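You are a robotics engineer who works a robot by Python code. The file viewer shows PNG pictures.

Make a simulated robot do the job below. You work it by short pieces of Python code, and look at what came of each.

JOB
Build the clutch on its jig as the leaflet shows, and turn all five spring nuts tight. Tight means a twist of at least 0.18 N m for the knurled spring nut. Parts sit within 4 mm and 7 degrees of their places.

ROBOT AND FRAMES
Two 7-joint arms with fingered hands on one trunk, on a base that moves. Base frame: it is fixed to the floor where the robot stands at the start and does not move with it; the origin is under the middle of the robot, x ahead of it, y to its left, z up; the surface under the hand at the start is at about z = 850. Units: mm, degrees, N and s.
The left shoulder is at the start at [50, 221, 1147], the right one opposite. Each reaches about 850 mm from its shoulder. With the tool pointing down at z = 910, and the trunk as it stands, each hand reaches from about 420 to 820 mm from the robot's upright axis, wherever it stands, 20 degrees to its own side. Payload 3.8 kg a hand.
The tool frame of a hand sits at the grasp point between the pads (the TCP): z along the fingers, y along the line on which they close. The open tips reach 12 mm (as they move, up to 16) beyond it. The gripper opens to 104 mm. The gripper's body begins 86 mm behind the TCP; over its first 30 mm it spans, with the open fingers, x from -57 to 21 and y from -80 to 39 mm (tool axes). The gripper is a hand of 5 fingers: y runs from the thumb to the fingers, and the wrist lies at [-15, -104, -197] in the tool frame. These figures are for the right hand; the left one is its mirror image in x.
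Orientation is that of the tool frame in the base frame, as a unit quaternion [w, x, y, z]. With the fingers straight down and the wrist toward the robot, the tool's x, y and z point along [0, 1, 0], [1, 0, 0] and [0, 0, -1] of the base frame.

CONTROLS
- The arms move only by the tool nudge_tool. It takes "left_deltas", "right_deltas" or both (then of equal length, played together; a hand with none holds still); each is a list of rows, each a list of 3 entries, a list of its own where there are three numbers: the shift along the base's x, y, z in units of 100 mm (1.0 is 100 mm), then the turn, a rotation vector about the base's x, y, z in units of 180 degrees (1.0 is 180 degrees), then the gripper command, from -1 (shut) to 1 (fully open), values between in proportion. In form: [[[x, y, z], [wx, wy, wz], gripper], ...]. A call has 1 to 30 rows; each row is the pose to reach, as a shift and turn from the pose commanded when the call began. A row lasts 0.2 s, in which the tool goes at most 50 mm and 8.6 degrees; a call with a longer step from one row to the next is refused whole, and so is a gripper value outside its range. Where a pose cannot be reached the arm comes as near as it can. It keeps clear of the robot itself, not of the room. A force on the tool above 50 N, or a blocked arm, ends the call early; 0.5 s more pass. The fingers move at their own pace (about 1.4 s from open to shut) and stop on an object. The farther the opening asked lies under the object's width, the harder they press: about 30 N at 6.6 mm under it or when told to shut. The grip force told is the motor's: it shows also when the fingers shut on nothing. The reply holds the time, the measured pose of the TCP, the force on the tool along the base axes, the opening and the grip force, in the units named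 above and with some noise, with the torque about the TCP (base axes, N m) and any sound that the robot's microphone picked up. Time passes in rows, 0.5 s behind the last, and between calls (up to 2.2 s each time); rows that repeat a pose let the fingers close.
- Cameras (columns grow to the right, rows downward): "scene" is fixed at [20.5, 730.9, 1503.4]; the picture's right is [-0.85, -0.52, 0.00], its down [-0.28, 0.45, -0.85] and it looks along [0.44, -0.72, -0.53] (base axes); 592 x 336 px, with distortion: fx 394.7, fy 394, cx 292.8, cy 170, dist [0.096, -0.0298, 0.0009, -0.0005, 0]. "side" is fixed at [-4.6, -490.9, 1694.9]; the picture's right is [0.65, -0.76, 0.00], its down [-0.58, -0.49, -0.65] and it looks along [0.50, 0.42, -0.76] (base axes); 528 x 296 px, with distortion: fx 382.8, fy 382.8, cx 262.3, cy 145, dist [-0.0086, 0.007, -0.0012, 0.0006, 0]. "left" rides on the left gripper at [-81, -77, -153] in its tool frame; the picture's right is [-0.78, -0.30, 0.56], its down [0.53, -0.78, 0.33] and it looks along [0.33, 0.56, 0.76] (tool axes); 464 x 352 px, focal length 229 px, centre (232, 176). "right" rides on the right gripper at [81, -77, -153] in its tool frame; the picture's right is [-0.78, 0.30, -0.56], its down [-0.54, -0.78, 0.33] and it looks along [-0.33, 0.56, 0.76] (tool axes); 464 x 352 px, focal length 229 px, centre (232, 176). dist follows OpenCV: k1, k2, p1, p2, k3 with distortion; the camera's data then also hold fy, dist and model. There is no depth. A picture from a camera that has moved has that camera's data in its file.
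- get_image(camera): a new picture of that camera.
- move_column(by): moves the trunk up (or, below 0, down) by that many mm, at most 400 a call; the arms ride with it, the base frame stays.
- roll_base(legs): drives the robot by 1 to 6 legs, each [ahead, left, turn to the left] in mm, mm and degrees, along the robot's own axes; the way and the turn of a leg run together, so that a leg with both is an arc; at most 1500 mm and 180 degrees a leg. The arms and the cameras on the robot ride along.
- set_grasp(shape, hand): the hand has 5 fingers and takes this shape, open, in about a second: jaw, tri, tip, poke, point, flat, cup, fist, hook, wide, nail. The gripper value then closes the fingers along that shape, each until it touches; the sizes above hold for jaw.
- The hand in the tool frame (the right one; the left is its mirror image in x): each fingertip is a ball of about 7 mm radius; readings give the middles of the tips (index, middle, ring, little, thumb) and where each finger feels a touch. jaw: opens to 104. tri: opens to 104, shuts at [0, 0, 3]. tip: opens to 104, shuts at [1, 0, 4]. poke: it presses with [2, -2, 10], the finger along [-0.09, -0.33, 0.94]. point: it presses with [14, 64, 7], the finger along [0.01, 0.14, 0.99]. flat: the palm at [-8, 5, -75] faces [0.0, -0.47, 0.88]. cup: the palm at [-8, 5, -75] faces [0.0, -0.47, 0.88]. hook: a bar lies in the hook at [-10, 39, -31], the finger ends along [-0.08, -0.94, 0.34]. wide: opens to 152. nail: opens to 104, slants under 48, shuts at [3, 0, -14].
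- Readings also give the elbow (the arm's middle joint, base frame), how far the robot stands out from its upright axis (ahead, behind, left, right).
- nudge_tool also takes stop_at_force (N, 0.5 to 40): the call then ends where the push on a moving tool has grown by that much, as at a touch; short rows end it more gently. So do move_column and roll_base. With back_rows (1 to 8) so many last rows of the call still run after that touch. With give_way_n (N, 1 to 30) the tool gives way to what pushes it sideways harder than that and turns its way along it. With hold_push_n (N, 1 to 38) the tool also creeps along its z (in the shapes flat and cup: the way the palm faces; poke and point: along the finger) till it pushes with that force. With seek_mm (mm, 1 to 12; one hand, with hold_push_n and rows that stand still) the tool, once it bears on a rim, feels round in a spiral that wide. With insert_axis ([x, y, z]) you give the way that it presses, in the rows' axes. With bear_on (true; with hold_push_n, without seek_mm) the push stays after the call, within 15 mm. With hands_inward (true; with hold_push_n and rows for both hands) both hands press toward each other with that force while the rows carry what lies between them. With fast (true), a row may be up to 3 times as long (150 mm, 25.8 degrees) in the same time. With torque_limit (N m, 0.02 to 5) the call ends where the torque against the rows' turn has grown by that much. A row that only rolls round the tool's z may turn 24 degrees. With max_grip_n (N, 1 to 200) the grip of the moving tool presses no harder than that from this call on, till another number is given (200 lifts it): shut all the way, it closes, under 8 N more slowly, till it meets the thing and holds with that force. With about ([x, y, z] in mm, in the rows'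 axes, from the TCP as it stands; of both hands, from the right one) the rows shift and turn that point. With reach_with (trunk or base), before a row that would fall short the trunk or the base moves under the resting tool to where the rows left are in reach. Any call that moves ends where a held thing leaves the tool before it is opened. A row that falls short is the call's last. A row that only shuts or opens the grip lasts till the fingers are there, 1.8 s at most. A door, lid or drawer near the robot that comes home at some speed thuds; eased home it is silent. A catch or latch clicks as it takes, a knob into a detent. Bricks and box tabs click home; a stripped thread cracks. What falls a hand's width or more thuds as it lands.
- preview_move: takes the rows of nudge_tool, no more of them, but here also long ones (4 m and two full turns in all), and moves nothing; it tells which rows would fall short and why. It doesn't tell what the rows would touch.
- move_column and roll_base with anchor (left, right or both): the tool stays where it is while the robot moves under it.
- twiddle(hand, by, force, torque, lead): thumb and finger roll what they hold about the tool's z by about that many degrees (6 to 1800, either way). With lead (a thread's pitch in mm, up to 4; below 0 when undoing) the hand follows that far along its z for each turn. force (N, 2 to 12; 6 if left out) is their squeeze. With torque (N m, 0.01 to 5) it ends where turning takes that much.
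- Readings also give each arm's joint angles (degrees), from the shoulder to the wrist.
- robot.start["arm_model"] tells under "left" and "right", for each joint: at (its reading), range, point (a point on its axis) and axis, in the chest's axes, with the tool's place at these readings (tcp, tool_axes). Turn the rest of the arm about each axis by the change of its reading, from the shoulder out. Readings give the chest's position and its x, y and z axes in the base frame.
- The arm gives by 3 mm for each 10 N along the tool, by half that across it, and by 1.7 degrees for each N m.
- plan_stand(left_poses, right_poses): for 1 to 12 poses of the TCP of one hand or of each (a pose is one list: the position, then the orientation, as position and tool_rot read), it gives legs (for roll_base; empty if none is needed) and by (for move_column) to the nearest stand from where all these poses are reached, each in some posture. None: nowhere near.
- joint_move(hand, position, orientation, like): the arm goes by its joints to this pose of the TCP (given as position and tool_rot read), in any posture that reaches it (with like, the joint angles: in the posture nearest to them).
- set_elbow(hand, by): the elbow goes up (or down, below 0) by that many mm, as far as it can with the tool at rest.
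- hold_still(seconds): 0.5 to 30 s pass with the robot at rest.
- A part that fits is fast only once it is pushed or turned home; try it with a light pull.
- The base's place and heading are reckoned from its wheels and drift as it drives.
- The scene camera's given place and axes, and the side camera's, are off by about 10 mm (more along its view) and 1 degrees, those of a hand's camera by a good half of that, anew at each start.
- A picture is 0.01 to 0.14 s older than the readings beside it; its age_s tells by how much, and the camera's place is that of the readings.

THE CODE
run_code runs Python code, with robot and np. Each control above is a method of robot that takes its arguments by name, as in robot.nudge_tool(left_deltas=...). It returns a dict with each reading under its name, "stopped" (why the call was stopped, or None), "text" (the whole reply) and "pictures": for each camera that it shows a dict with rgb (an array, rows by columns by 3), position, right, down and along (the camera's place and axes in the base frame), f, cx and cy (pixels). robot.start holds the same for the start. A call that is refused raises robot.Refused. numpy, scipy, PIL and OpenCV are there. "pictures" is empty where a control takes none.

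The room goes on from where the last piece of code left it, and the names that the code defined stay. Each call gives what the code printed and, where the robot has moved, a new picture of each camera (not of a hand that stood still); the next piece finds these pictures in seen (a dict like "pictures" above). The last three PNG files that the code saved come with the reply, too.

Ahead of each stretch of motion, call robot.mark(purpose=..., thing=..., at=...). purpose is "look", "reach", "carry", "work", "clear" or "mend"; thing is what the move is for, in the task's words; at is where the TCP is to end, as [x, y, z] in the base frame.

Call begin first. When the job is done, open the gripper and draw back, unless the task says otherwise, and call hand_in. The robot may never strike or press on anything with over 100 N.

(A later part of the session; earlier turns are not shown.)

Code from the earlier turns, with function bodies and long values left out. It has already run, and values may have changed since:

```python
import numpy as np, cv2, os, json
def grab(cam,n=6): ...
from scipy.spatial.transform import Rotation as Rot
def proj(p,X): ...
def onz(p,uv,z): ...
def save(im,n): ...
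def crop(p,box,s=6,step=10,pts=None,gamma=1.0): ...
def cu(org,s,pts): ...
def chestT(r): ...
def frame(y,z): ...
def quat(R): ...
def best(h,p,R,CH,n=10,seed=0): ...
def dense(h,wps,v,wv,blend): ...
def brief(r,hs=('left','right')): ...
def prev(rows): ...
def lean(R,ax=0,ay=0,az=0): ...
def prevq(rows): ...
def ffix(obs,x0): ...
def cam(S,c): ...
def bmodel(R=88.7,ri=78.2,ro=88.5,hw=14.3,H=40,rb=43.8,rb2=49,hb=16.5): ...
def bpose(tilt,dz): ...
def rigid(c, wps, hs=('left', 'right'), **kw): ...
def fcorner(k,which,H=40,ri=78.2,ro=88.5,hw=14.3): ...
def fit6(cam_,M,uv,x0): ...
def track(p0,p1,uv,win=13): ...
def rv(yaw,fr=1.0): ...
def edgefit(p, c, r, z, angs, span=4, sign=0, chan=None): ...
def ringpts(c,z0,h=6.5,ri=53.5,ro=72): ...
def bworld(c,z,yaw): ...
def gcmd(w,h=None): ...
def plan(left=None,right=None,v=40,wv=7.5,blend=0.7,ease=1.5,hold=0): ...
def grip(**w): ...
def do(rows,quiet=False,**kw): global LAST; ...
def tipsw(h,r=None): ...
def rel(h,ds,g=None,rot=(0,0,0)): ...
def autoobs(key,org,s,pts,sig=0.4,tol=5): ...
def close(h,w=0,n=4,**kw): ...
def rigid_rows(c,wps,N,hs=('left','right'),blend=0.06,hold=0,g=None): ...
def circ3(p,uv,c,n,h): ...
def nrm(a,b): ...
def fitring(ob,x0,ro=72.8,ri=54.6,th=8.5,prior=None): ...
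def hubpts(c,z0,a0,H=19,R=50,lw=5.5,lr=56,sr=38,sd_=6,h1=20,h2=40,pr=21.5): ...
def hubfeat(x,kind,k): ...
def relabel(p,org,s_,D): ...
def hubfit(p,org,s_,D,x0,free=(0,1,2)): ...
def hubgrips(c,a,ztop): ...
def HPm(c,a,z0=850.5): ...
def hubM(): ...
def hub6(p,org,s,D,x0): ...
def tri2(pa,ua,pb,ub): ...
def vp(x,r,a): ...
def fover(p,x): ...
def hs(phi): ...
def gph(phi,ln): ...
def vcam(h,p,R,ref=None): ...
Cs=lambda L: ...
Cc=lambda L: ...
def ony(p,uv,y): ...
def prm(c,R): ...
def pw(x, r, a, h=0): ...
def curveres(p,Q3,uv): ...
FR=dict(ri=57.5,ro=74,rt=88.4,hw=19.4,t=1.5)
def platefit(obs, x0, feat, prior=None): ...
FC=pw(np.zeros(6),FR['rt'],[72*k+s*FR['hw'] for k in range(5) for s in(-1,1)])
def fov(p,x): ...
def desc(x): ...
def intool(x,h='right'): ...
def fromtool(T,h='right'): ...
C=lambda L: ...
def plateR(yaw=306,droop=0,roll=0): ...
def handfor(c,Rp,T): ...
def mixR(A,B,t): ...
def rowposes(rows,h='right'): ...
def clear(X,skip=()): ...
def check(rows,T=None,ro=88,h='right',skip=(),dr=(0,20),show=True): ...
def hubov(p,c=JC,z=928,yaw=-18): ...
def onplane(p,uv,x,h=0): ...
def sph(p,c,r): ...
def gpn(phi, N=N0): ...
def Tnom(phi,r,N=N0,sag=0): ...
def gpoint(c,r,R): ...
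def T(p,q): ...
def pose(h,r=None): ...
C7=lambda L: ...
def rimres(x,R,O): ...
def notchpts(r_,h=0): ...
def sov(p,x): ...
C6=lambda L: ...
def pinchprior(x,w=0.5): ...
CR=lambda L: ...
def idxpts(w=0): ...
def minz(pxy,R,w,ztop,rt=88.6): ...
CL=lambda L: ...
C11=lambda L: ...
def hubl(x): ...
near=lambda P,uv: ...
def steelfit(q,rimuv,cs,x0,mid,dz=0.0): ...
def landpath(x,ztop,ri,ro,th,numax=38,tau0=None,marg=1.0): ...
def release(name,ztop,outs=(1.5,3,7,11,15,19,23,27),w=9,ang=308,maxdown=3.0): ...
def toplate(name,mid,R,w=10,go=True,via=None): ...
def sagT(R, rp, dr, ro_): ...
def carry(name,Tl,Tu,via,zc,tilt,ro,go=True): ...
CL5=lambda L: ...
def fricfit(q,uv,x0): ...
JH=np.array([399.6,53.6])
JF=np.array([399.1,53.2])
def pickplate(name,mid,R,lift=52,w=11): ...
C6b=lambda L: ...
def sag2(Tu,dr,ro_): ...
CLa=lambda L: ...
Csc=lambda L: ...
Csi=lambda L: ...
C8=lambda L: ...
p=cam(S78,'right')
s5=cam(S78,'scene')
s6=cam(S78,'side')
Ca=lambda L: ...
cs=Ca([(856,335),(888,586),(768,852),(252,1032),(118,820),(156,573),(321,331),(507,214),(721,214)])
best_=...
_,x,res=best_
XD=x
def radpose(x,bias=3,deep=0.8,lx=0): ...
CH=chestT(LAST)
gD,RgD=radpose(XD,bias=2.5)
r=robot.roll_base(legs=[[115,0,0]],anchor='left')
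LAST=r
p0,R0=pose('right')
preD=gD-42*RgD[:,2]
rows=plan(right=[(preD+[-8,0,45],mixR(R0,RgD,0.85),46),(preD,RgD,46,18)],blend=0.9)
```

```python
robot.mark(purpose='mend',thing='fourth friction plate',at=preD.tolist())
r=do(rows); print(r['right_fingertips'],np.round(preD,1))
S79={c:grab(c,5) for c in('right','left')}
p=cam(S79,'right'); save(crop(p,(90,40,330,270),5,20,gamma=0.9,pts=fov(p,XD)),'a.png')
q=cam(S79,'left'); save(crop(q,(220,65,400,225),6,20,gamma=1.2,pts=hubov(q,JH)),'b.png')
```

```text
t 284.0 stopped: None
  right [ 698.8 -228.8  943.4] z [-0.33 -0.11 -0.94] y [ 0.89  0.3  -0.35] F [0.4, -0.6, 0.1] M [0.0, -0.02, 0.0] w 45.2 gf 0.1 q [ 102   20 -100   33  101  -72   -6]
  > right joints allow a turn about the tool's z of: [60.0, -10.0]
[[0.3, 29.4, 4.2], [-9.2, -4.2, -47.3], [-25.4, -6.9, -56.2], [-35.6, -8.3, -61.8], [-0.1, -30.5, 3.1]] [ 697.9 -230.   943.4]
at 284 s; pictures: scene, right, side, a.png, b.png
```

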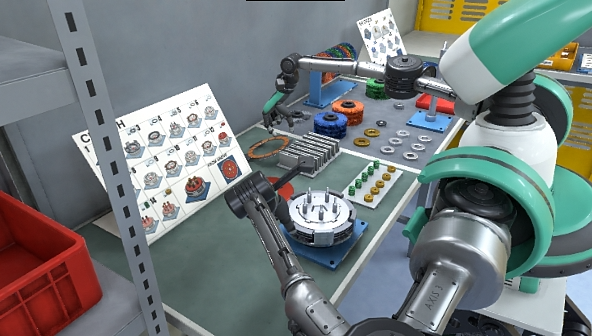

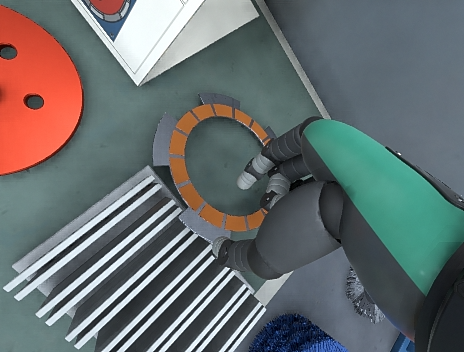

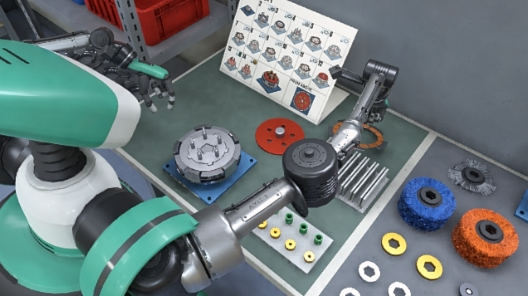

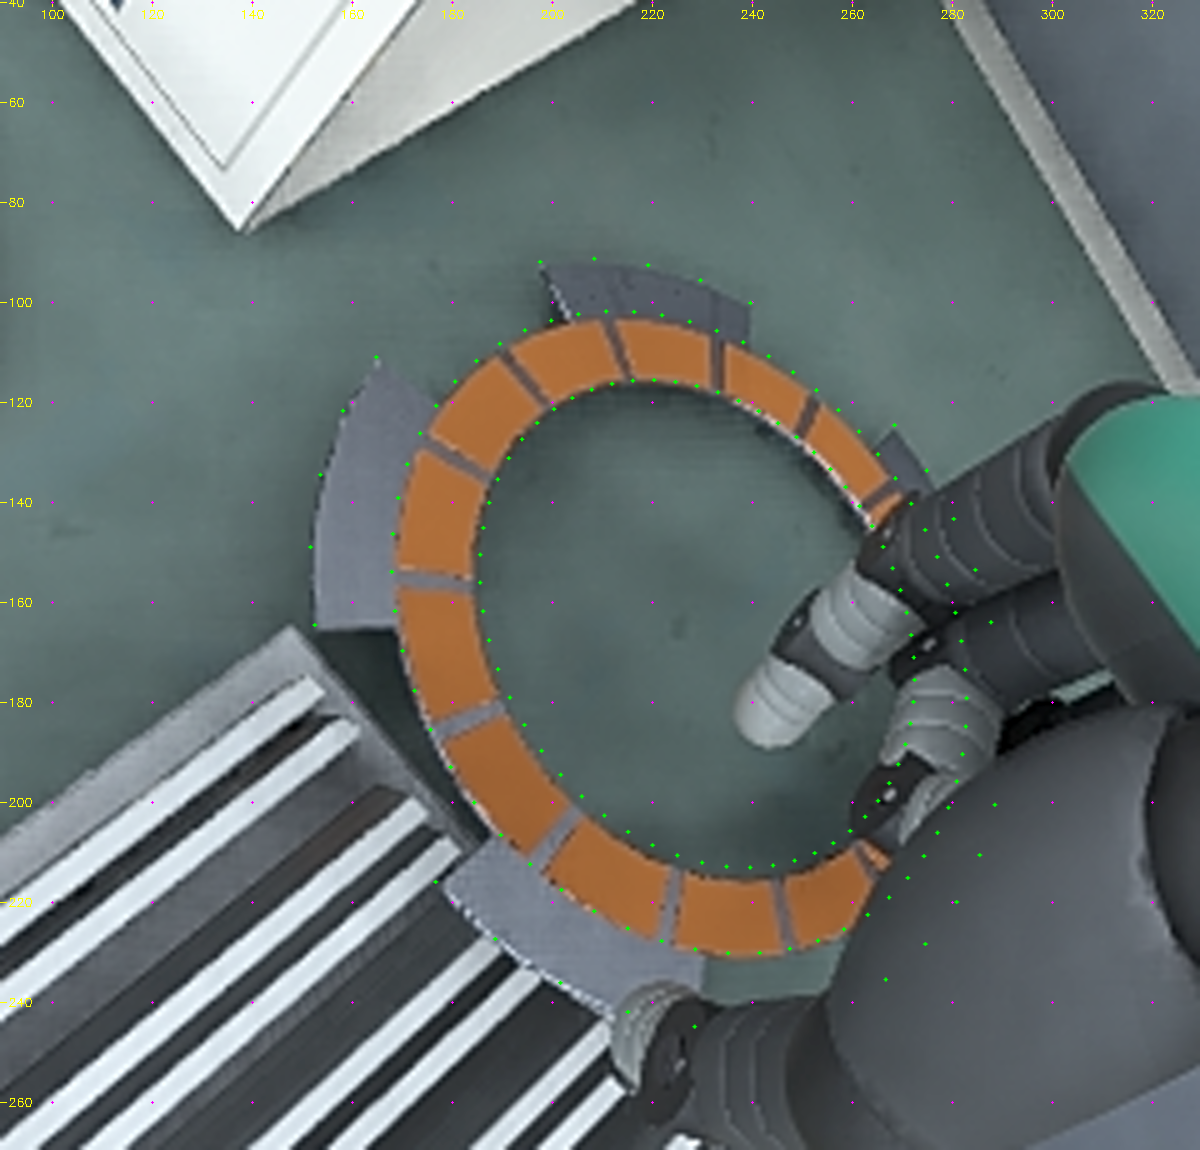

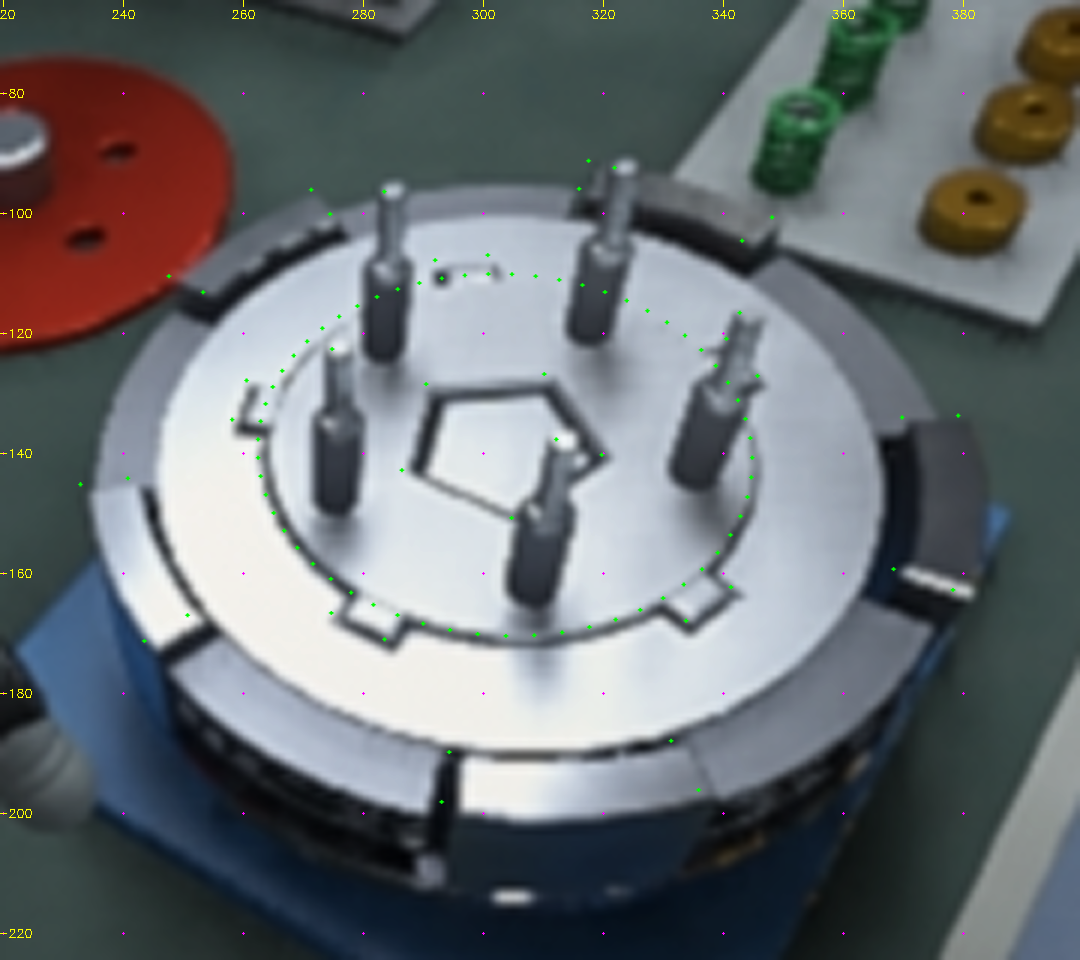

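```python
C5=lambda L:cu((90,40),5,L); p=cam(S79,'right')
obs=[(p,'c',C5([(378,362),(318,630),(443,885),(541,266),(751,308),(895,430)])),(p,(58.4,2),C5([(474,560),(560,398),(650,380),(520,750),(600,838),(740,880)])),(p,(72.5,2),C5([(398,560),(500,352),(650,319),(440,735),(580,893),(740,955)]))]
x,res=platefit(obs,XD,FC); print(desc(x),np.abs(res).max()); print(np.round((Rot.from_rotvec(x[3:]).apply(FC)+x[:3])[:,2],1))
x2,res=platefit(obs,XD,FC,prior=lambda x:2*((Rot.from_rotvec(x[3:]).apply(FC)+x[:3])[[5,6],2]-852.4)); print(desc(x2),np.abs(res).max())
for xx in(XD,x,x2): print(np.round(pw(xx,72.7,0),1),np.round(radpose(xx,2.5)[0],1))
```

```text
c [ 747.3 -213.1  878.9] rel [ 348.5 -265.4] yaw 198.6 droop 18.2 roll -0.6 n [0.3  0.09 0.95] 1.7
[905.3 904.6 894.9 877.3 862.4 852.1 852.7 864.  879.1 896.4]
c [ 747.3 -213.1  879.1] rel [ 348.5 -265.4] yaw 198.5 droop 18.3 roll -0.2 n [0.3  0.1  0.95] 1.8
[[ 682.6 -234.2  901.8]] [ 683.7 -234.6  904.2]
[[ 681.8 -235.2  901.6]] [ 683.  -235.7  903.9]
[[ 681.9 -235.1  901.9]] [ 683.  -235.5  904.2]
at 284 s; pictures: none, as the robot has not moved
```

```python
XD=x2; gD,RgD=radpose(XD,bias=2.5,deep=0.6)
robot.mark(purpose='mend',thing='fourth friction plate',at=gD.tolist())
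r=do(plan(right=[(gD-14*RgD[:,2],RgD,46,12),(gD,RgD,46,8)],ease=1),stop_at_force=3.5)
RD=Rot.from_rotvec(XD[3:]).as_matrix(); print('tips in plate',np.round((tipsw('right')[[0,4]]-XD[:3])@RD,1))
S80={c:grab(c,4) for c in('right',)}
p=cam(S80,'right'); save(crop(p,(140,130,320,280),6,20,gamma=0.9,pts=fov(p,XD)),'a.png')
```

```text
t 286.1 stopped: None
  right [ 682.8 -236.2  905.4] z [-0.33 -0.11 -0.94] y [ 0.89  0.3  -0.35] F [0.8, 0.4, 0.1] M [0.01, 0.01, -0.01] w 45.2 gf 0.0 q [ 100   27 -100   44   99  -68   -2]
  > right joints allow a turn about the tool's z of: [70.0, -20.0]
tips in plate [[ 44.1   1.1  -1.9]
 [103.9   1.5   1.6]]
at 286 s; pictures: scene, right, side, a.png
```

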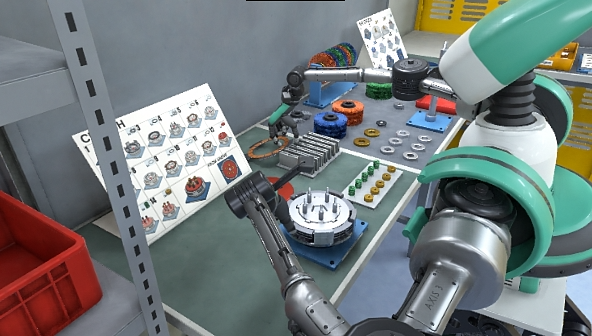

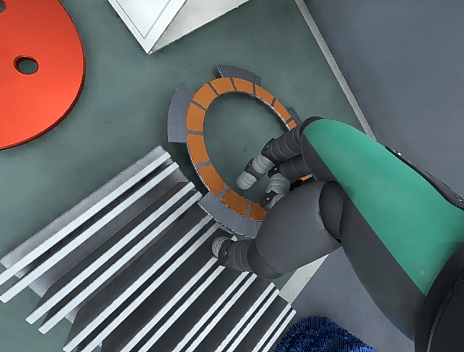

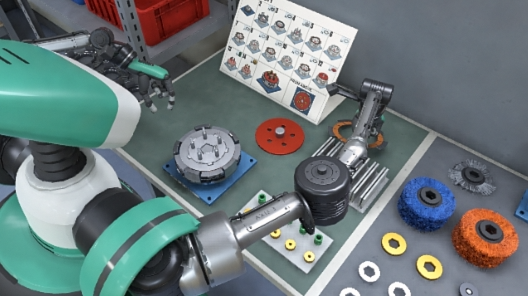

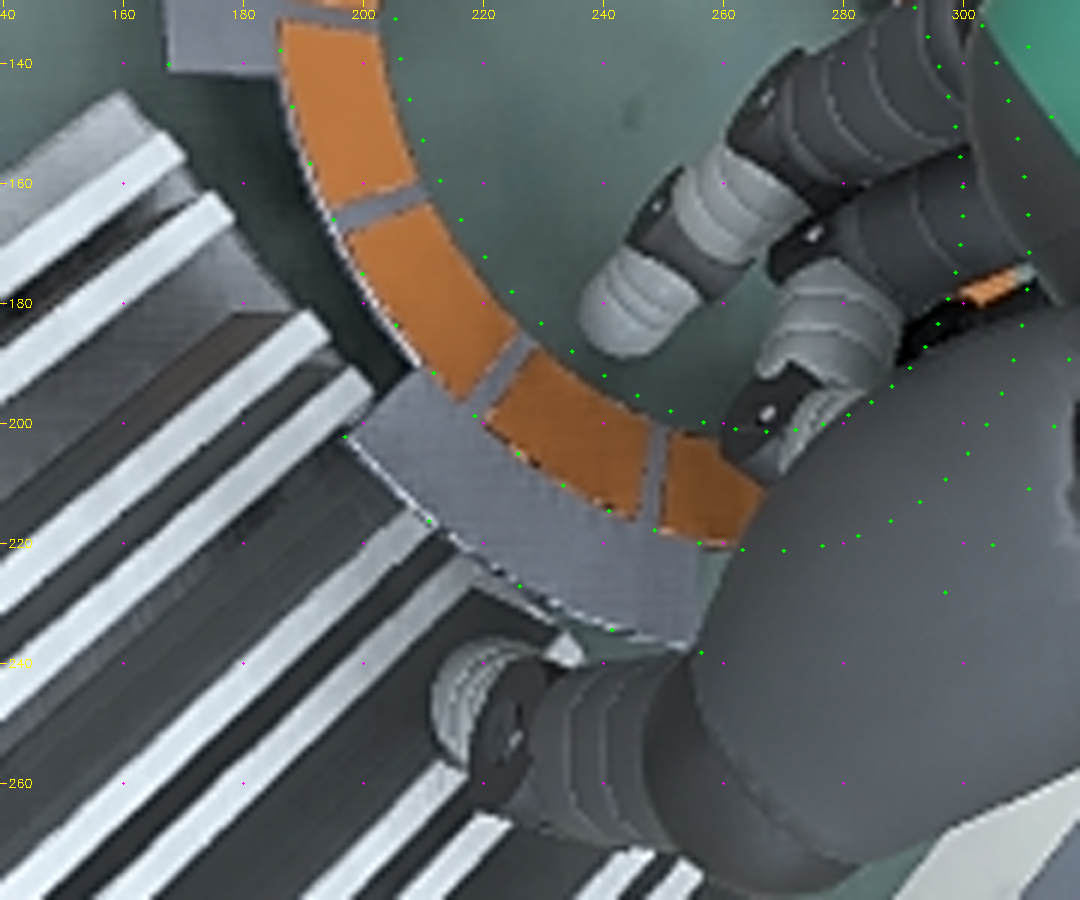

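```python
print(np.round(proj(p,tipsw('right')[[0,4]]),1))
r=close('right',0,4,max_grip_n=8); print(r['right_fingertips'])
print('tips in plate',np.round((tipsw('right')[[0,4]]-XD[:3])@RD,1))
S81={c:grab(c,4) for c in('right',)}
p=cam(S81,'right'); save(crop(p,(140,130,320,280),6,20,gamma=0.9,pts=fov(p,XD)),'a.png')
```

```text
[[243.3 181.7]
 [221.4 247.3]]
t 288.0 stopped: None
  right [ 682.9 -236.   905.4] z [-0.33 -0.11 -0.94] y [ 0.89  0.3  -0.35] F [0.1, -1.3, -0.3] M [0.04, 0.01, 0.0] w 26.1 gf 8.2 q [ 100   27 -100   44   99  -68   -2]
  > left_mean force: [0.1, -0.14, 0.11]
  > right_mean force: [-0.08, 0.2, 0.19]
  > right_touch: [[-0.3, 13.3, 4.4], -, -, -, [0.8, -16.3, 3.5]]
  > right joints allow a turn about the tool's z of: [70.0, -20.0]
[[0.4, 20.0, 4.7], [-8.3, -3.4, -54.0], [-25.3, -6.9, -62.0], [-35.9, -6.9, -67.9], [0.0, -21.0, 3.6]]
tips in plate [[53.4  0.8 -2. ]
 [94.3  1.2  0.7]]
at 288 s; pictures: scene, right, side, a.png
```

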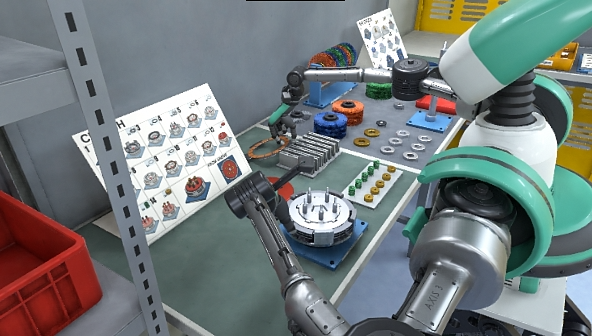

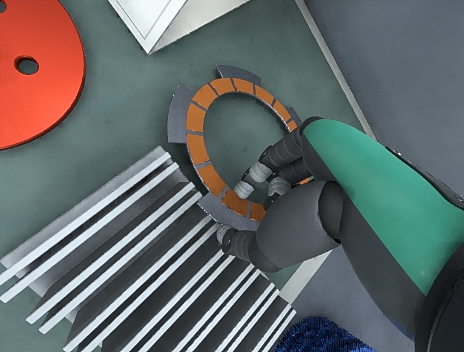

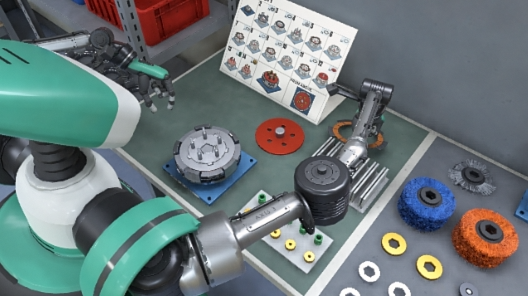

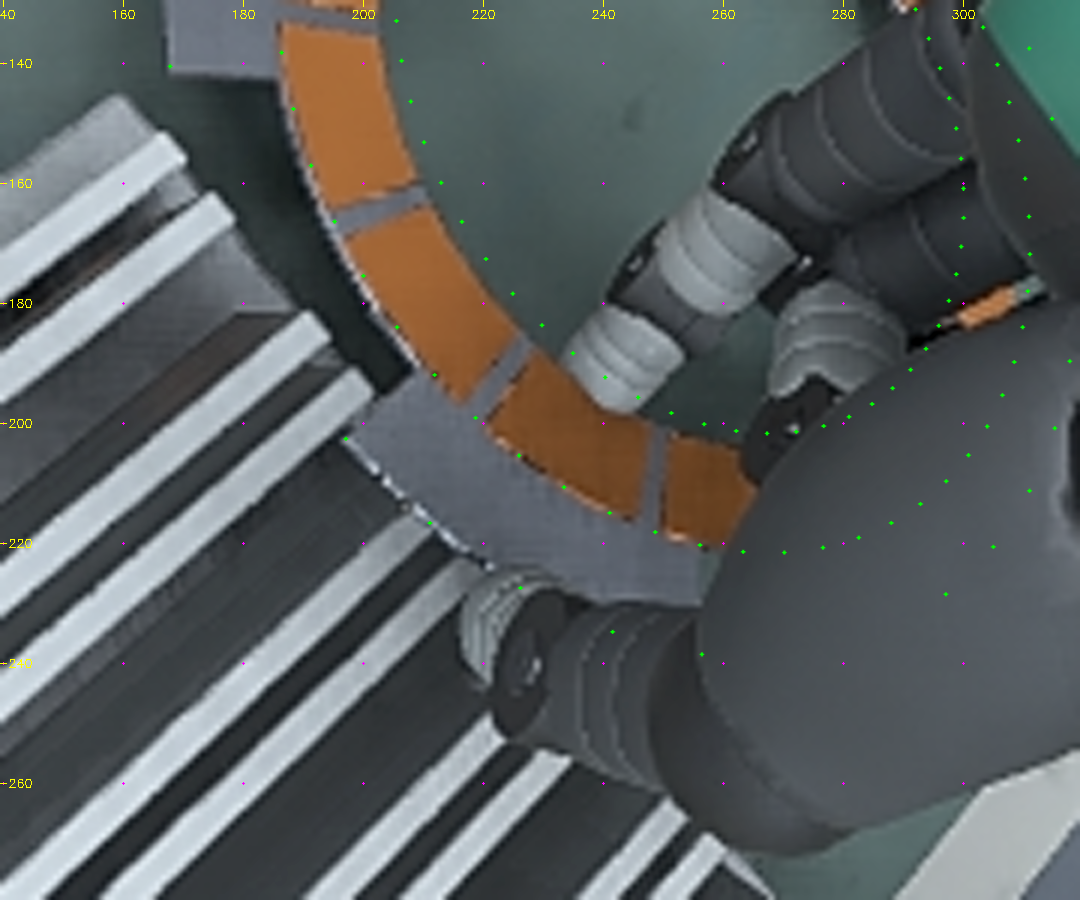

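```python
r=close('right',0,3,max_grip_n=28); print(r['right_fingertips'])
TD=intool(XD); p0,R0=pose('right')
robot.mark(purpose='mend',thing='fourth friction plate',at=(p0+[0,0,14]).tolist())
r=do(rel('right',[[0,0,3],[0,0,8],[0,0,14]])); print(r['right_fingertips'])
S82={c:grab(c,4) for c in('right','scene')}
x=fromtool(TD); p=cam(S82,'right'); save(crop(p,(140,50,320,280),5,20,gamma=0.9,pts=fov(p,x)),'a.png')
```

```text
t 289.1 stopped: None
  right [ 684.2 -235.8  909.9] z [-0.33 -0.11 -0.94] y [ 0.89  0.3  -0.35] F [4.5, 0.4, 9.5] M [0.04, 0.03, -0.01] w 11.5 gf 0.2 q [ 100   26 -100   43   99  -68   -2]
  > left_mean force: [0.07, 0.11, 0.04]
  > right_mean force: [2.51, 0.82, 3.01]
  > right_touch: [-, -, -, -, [3.5, -5.1, 8.7]]
  > right joints allow a turn about the tool's z of: [70.0, -20.0]
[[1.0, 12.3, 4.4], [-8.7, -4.0, -50.9], [-25.3, -6.4, -59.5], [-35.8, -8.6, -64.7], [0.1, -3.0, -0.3]]
t 289.9 stopped: stopped in row 1 (right hand): the held thing left the tool; the commanded pose is now the measured one
  right [ 683.8 -237.2  912.2] z [-0.33 -0.11 -0.94] y [ 0.89  0.3  -0.35] F [-0.5, 0.2, 0.9] M [0.0, 0.03, 0.0] w 5.5 gf 28.5 q [ 100   26 -100   43   99  -69   -2]
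  > right joints allow a turn about the tool's z of: [70.0, -20.0]
  > stopped in row 1 (right hand): the held thing left the tool; the commanded pose is now the measured one
[[2.5, 7.3, 2.5], [-8.9, -2.7, -50.0], [-24.5, -7.0, -57.8], [-36.1, -8.0, -63.8], [-1.1, 0.1, 0.3]]
at 290 s; pictures: scene, right, side, a.png
```

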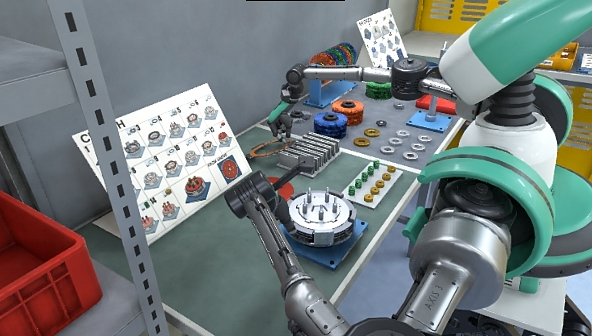

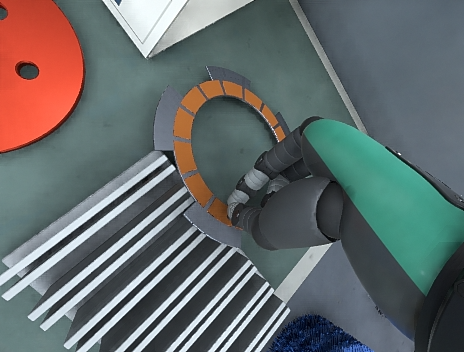

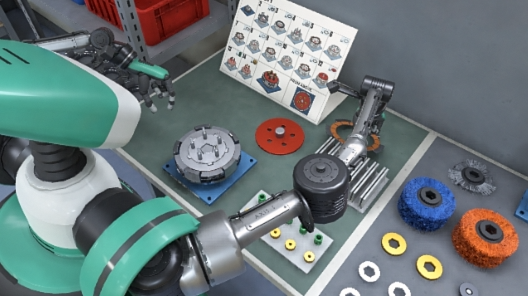

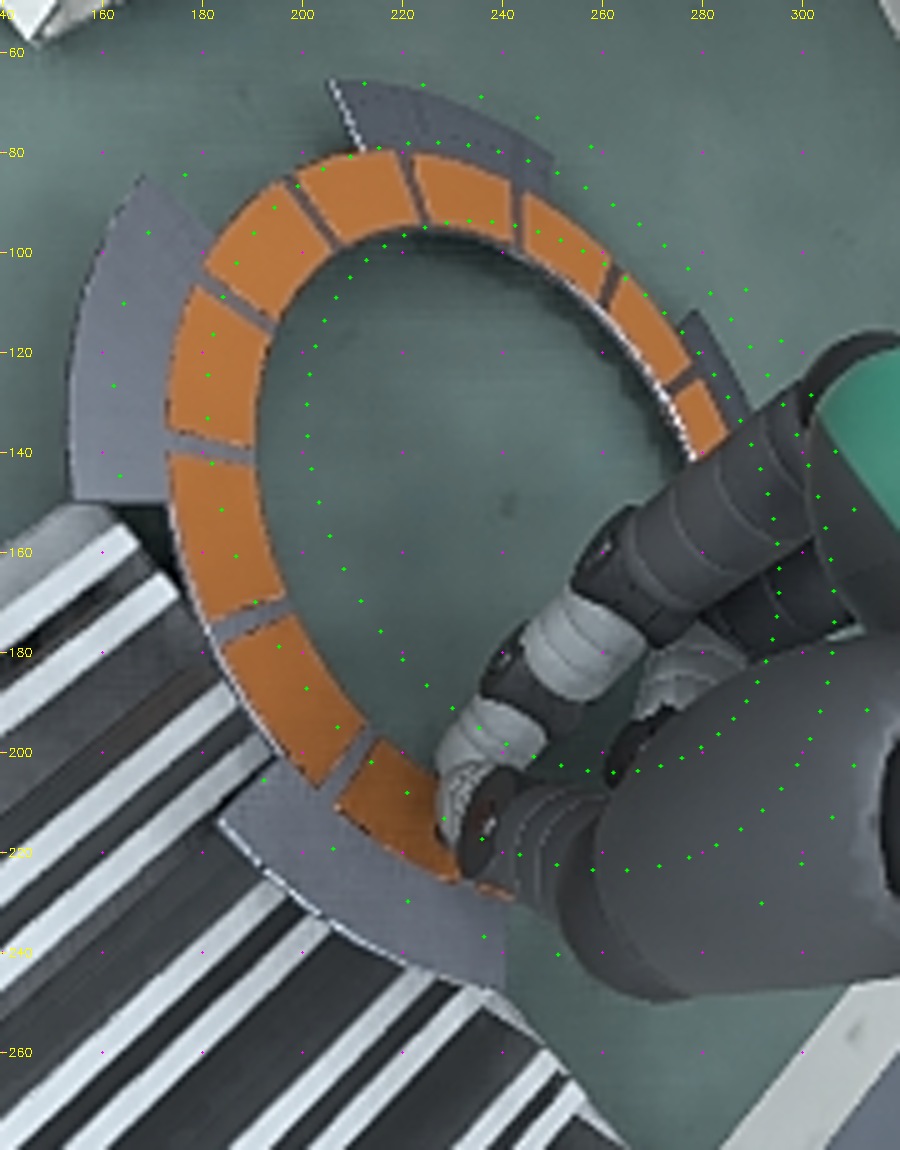

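```python
C5=lambda L:cu((140,50),5,L); p=cam(S82,'right')
obs=[(p,'c',C5([(143,177),(75,502),(218,822),(503,990),(330,78),(555,157),(697,312)])),(p,(58.4,2),C5([(254,430),(290,295),(430,226),(300,620),(380,738)])),(p,(72.5,2),C5([(167,430),(240,222),(400,150),(215,630),(400,850)]))]
x0=XD.copy(); x0[:3]+=[-12,0,2]
x,res=platefit(obs,x0,FC); x,res=platefit(obs,x,FC,prior=lambda x:1*((Rot.from_rotvec(x[3:]).apply(FC)+x[:3])[[5,6],2]-852.4)); print(desc(x),np.abs(res).max()); XD=x
print(np.round(Rot.from_rotvec(x[3:]).apply(FC)+x[:3],1))
print('wall ends',np.round(onz(p,C5([(133,533),(172,583)]),901),1),'leaflet corner',np.round(onz(p,C5([(35,40)]),850.5),1))
XT=prm(XD[:3],Rot.from_rotvec(XD[3:]).as_matrix()@Rot.from_euler('z',-72,degrees=True).as_matrix()); print(desc(XT), np.round(pw(XT,76,0),1))
CH=chestT(LAST)
def flatL(x,r=76,beta=9,pitch=18,off=0):
    Rp=Rot.from_rotvec(x[3:]).as_matrix(); z=Rp@Rot.from_euler('z',beta,degrees=True).apply([-1,0,0]); R=lean(frame(-Rp[:,2],z),ax=-pitch)
    m=x[:3]+Rp@[r,off,0]; return m-R@[0,0,3.3],R
FINL=np.array([[-6,7,4,7],[-6,19,-6,7.5],[-7,33,-28,8.5],[-8,30,-75,11],[11,7,4,7],[11,19,-6,7.5],[11,34,-28,8.5],[11,31,-78,11],[27,17,-31,8.5],[27,-8,-42,8],[27,30,-78,11],[42,14,-45,8],[42,27,-82,11],[10,10,-100,32],[-81,-77,-153,26],[15,-104,-197,55]],float)
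def finpts(p,R,w):
    P=FINL.copy(); k=np.array([1,.75,.4,0,1,.75,.4,0]+[0]*8); P[:,1]+=k*w/2; return P[:,:3]@R.T+p,P[:,3]
for beta,pitch in((0,10),(9,10),(9,18),(9,25),(18,18)):
    g,R=flatL(XT,76,beta,pitch); X,rad=finpts(g,R,12); cl=clear(X); o=best('left',g,R,CH,5)
    print(beta,pitch,np.round(g),np.round(R[:,2],2),'bench',np.round((X[:,2]-rad-850.5).min(),1),int(np.argmin(X[:,2]-rad)),'rack',np.round((cl['rack']-rad).min(),1),int(np.argmin(cl['rack']-rad)),'knob',np.round((np.linalg.norm(X-[613.6,-28.4,868],axis=1)-rad-15).min()),round(o[0]),np.round(o[1]))
for gap,yaw in((90,0),):
    for pitch in(5,20):
        g,R=flatL(prm([*JF,945],plateR(gap,8)),76,9,pitch-8); o=best('left',g,R,CH,8); print('place',np.round(g),round(o[0]),np.round(o[1]),np.round(o[2][3]))
```

```text
c [ 736.5 -212.8  879.9] rel [ 337.7 -265.1] yaw 199.5 droop 18.5 roll -5.6 n [0.33 0.01 0.94] 3.2
[[ 653.1 -211.3  909.2]
 [ 670.7 -267.   903.4]
 [ 709.6 -296.4  890. ]
 [ 765.  -295.9  870.6]
 [ 803.3 -265.9  856.9]
 [ 819.8 -209.9  850.6]
 [ 804.6 -162.   855.6]
 [ 759.5 -127.9  871.1]
 [ 711.8 -128.3  887.9]
 [ 667.3 -163.1  903.8]]
wall ends [[ 672.  -172.   901. ]
 [ 671.8 -181.2  901. ]] leaflet corner [[725.1 -90.1 850.5]]
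c [ 736.5 -212.8  879.9] rel [ 337.7 -265.1] yaw 125.0 droop 11.0 roll 15.7 n [0.33 0.01 0.94] [[ 693.7 -151.6  894.4]]
0 10 [ 692. -149.  896.] [ 0.5  -0.79 -0.35] bench 12.8 2 rack 2.3 4 knob 28.0 15 [ 84.  -8. -73.  30. -89.  61. -19.]
9 10 [ 692. -149.  896.] [ 0.61 -0.69 -0.39] bench 14.6 2 rack 1.2 4 knob 37.0 2 [ 108.  -14. -145.   38.  -11.   41.  -18.]
9 18 [ 692. -149.  896.] [ 0.54 -0.67 -0.51] bench 20.4 1 rack 2.0 4 knob 48.0 -5 [ 86. -22. -37.  11.  50. -70. 165.]
9 25 [ 692. -150.  896.] [ 0.47 -0.64 -0.61] bench 22.9 1 rack 2.9 4 knob 57.0 -23 [  97.  -14. -110.   25.  -57.   65.   -8.]
18 18 [ 692. -150.  896.] [ 0.63 -0.56 -0.54] bench 21.1 1 rack 0.9 4 knob 57.0 -4 [ 101.  -22. -146.   20.  -20.   57.   -4.]
place [399. 132. 956.] 12 [   6.   25.   12.  132.   79. -103.  131.] [ 85. 349. 887.]
place [399. 132. 957.] 10 [ 15.  44.  -0. 134.  79. -99. 144.] [121. 421. 944.]
at 290 s; pictures: none, as the robot has not moved
```

```python
import time
S83={c:grab(c,4) for c in ['scene','side','left','right']}
from PIL import Image
def big(p,s=2): return cv2.resize(p['rgb'],None,fx=s,fy=s,interpolation=cv2.INTER_CUBIC)
save(big(S83['scene']),'a.png'); save(big(S83['side']),'b.png'); save(np.hstack([big(S83['left']),big(S83['right'])]),'c.png')
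print(desc(XD)); print(desc(XT)); brief(LAST)
```

```text
c [ 736.5 -212.8  879.9] rel [ 337.7 -265.1] yaw 199.5 droop 18.5 roll -5.6 n [0.33 0.01 0.94]
c [ 736.5 -212.8  879.9] rel [ 337.7 -265.1] yaw 125.0 droop 11.0 roll 15.7 n [0.33 0.01 0.94]
t 289.9 stopped: stopped in row 1 (right hand): the held thing left the tool; the commanded pose is now the measured one
  left [387.9 203.9 993.2] z [-0.26 -0.38 -0.89] y [ 0.82 -0.58  0.01] F [-0.5, -0.7, -0.3] M [-0.02, 0.02, -0.02] w 25.7 gf 0.1 q [102  94 -92 129 118 -54   1]
  right [ 683.8 -237.2  912.2] z [-0.33 -0.11 -0.94] y [ 0.89  0.3  -0.35] F [-0.5, 0.2, 0.9] M [0.0, 0.03, 0.0] w 5.5 gf 28.5 q [ 100   26 -100   43   99  -69   -2]
  > right joints allow a turn about the tool's z of: [70.0, -20.0]
  > stopped in row 1 (right hand): the held thing left the tool; the commanded pose is now the measured one
at 290 s; pictures: a.png, b.png, c.png
```

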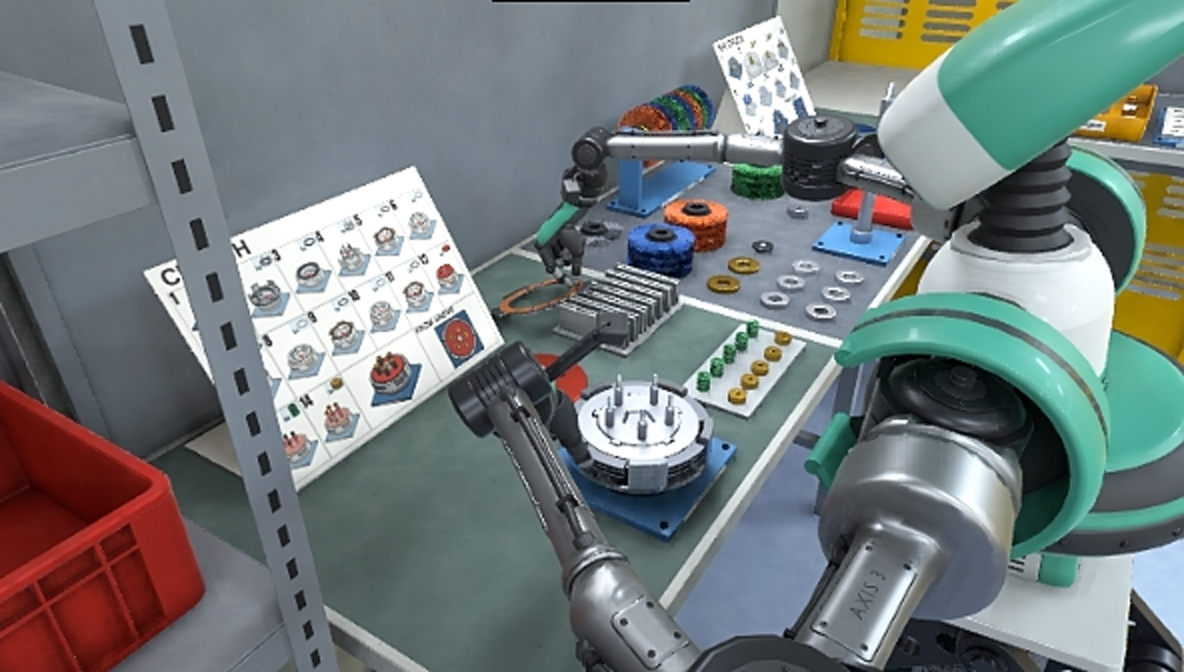

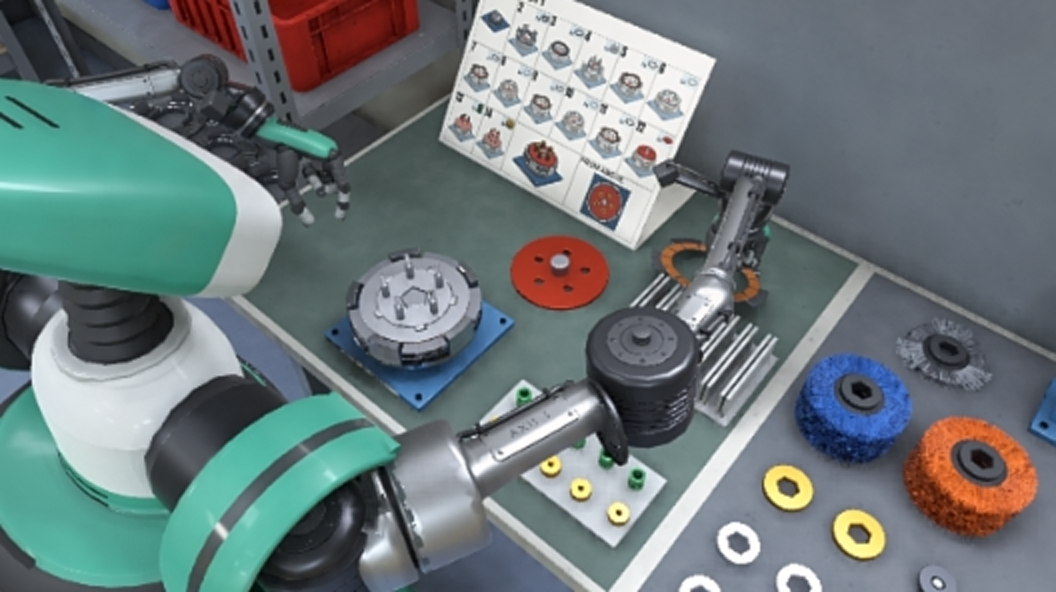

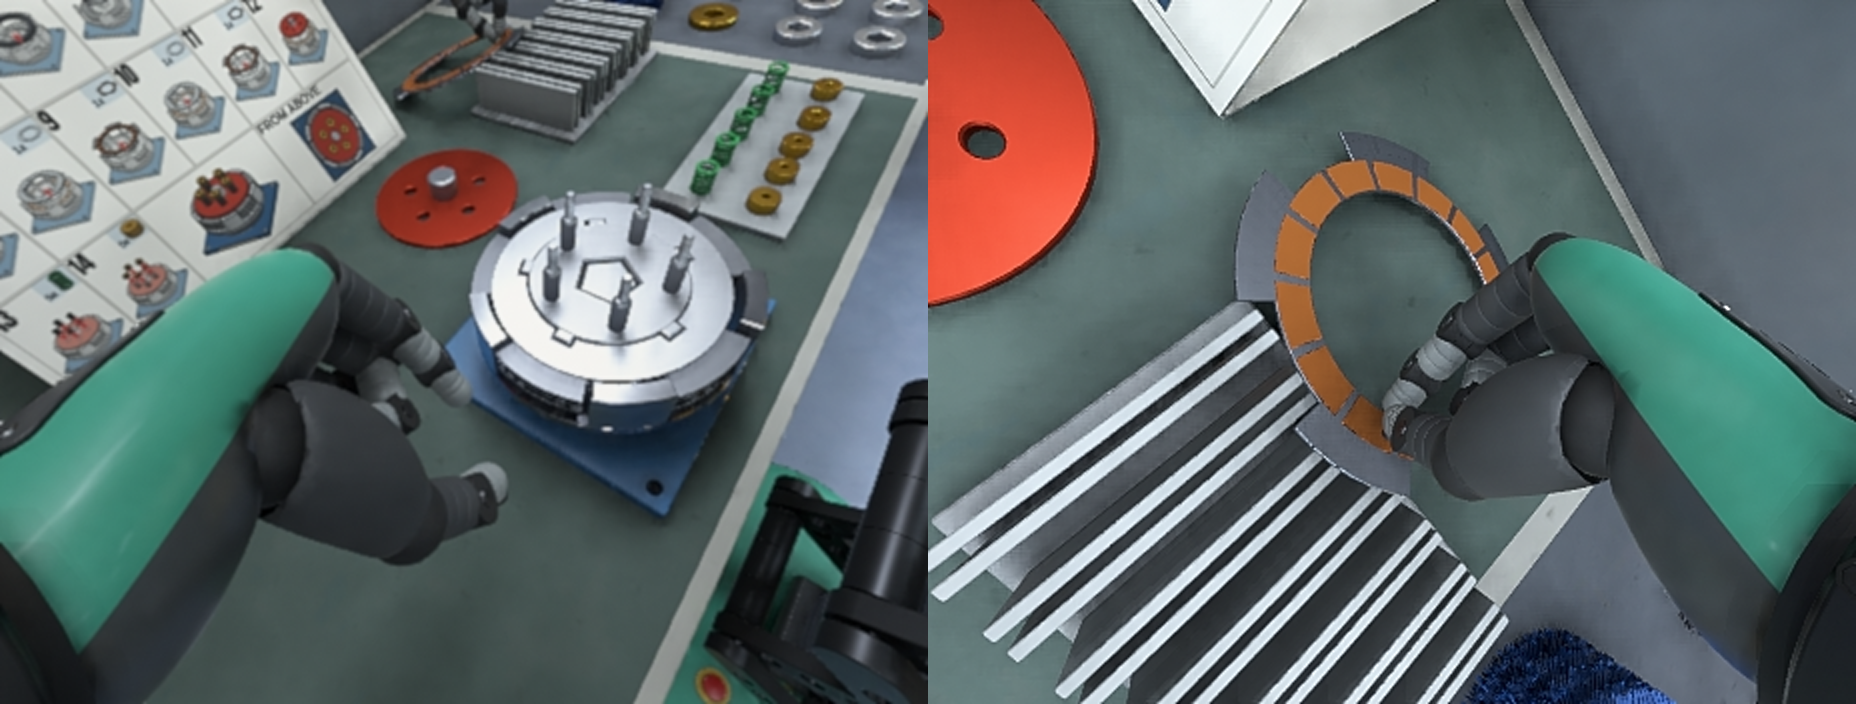

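```python
q=cam(S83,'right'); ql=cam(S83,'left'); qs=cam(S83,'scene'); qd=cam(S83,'side')
save(crop(q,(130,50,300,270),5,10,pts=fov(q,XD)),'a.png')
save(crop(ql,(180,0,340,80),9,10,pts=fov(ql,XD)),'b.png')
save(np.hstack([crop(qs,(235,115,325,185),9,10,pts=fov(qs,XD)),crop(qd,(310,105,400,175),9,10,pts=fov(qd,XD))]),'c.png')
print(FR, FC.shape, FC[:6])
```

```text
{'ri': 56.6, 'ro': 74, 'rt': 88.4, 'hw': 19.4, 't': 1.5} (10, 3) [[ 83.38 -29.36   0.  ]
 [ 83.38  29.36   0.  ]
 [ 53.69  70.23   0.  ]
 [ -2.16  88.37   0.  ]
 [-50.2   72.77   0.  ]
 [-84.72  25.25   0.  ]]
at 290 s; pictures: a.png, b.png, c.png
```

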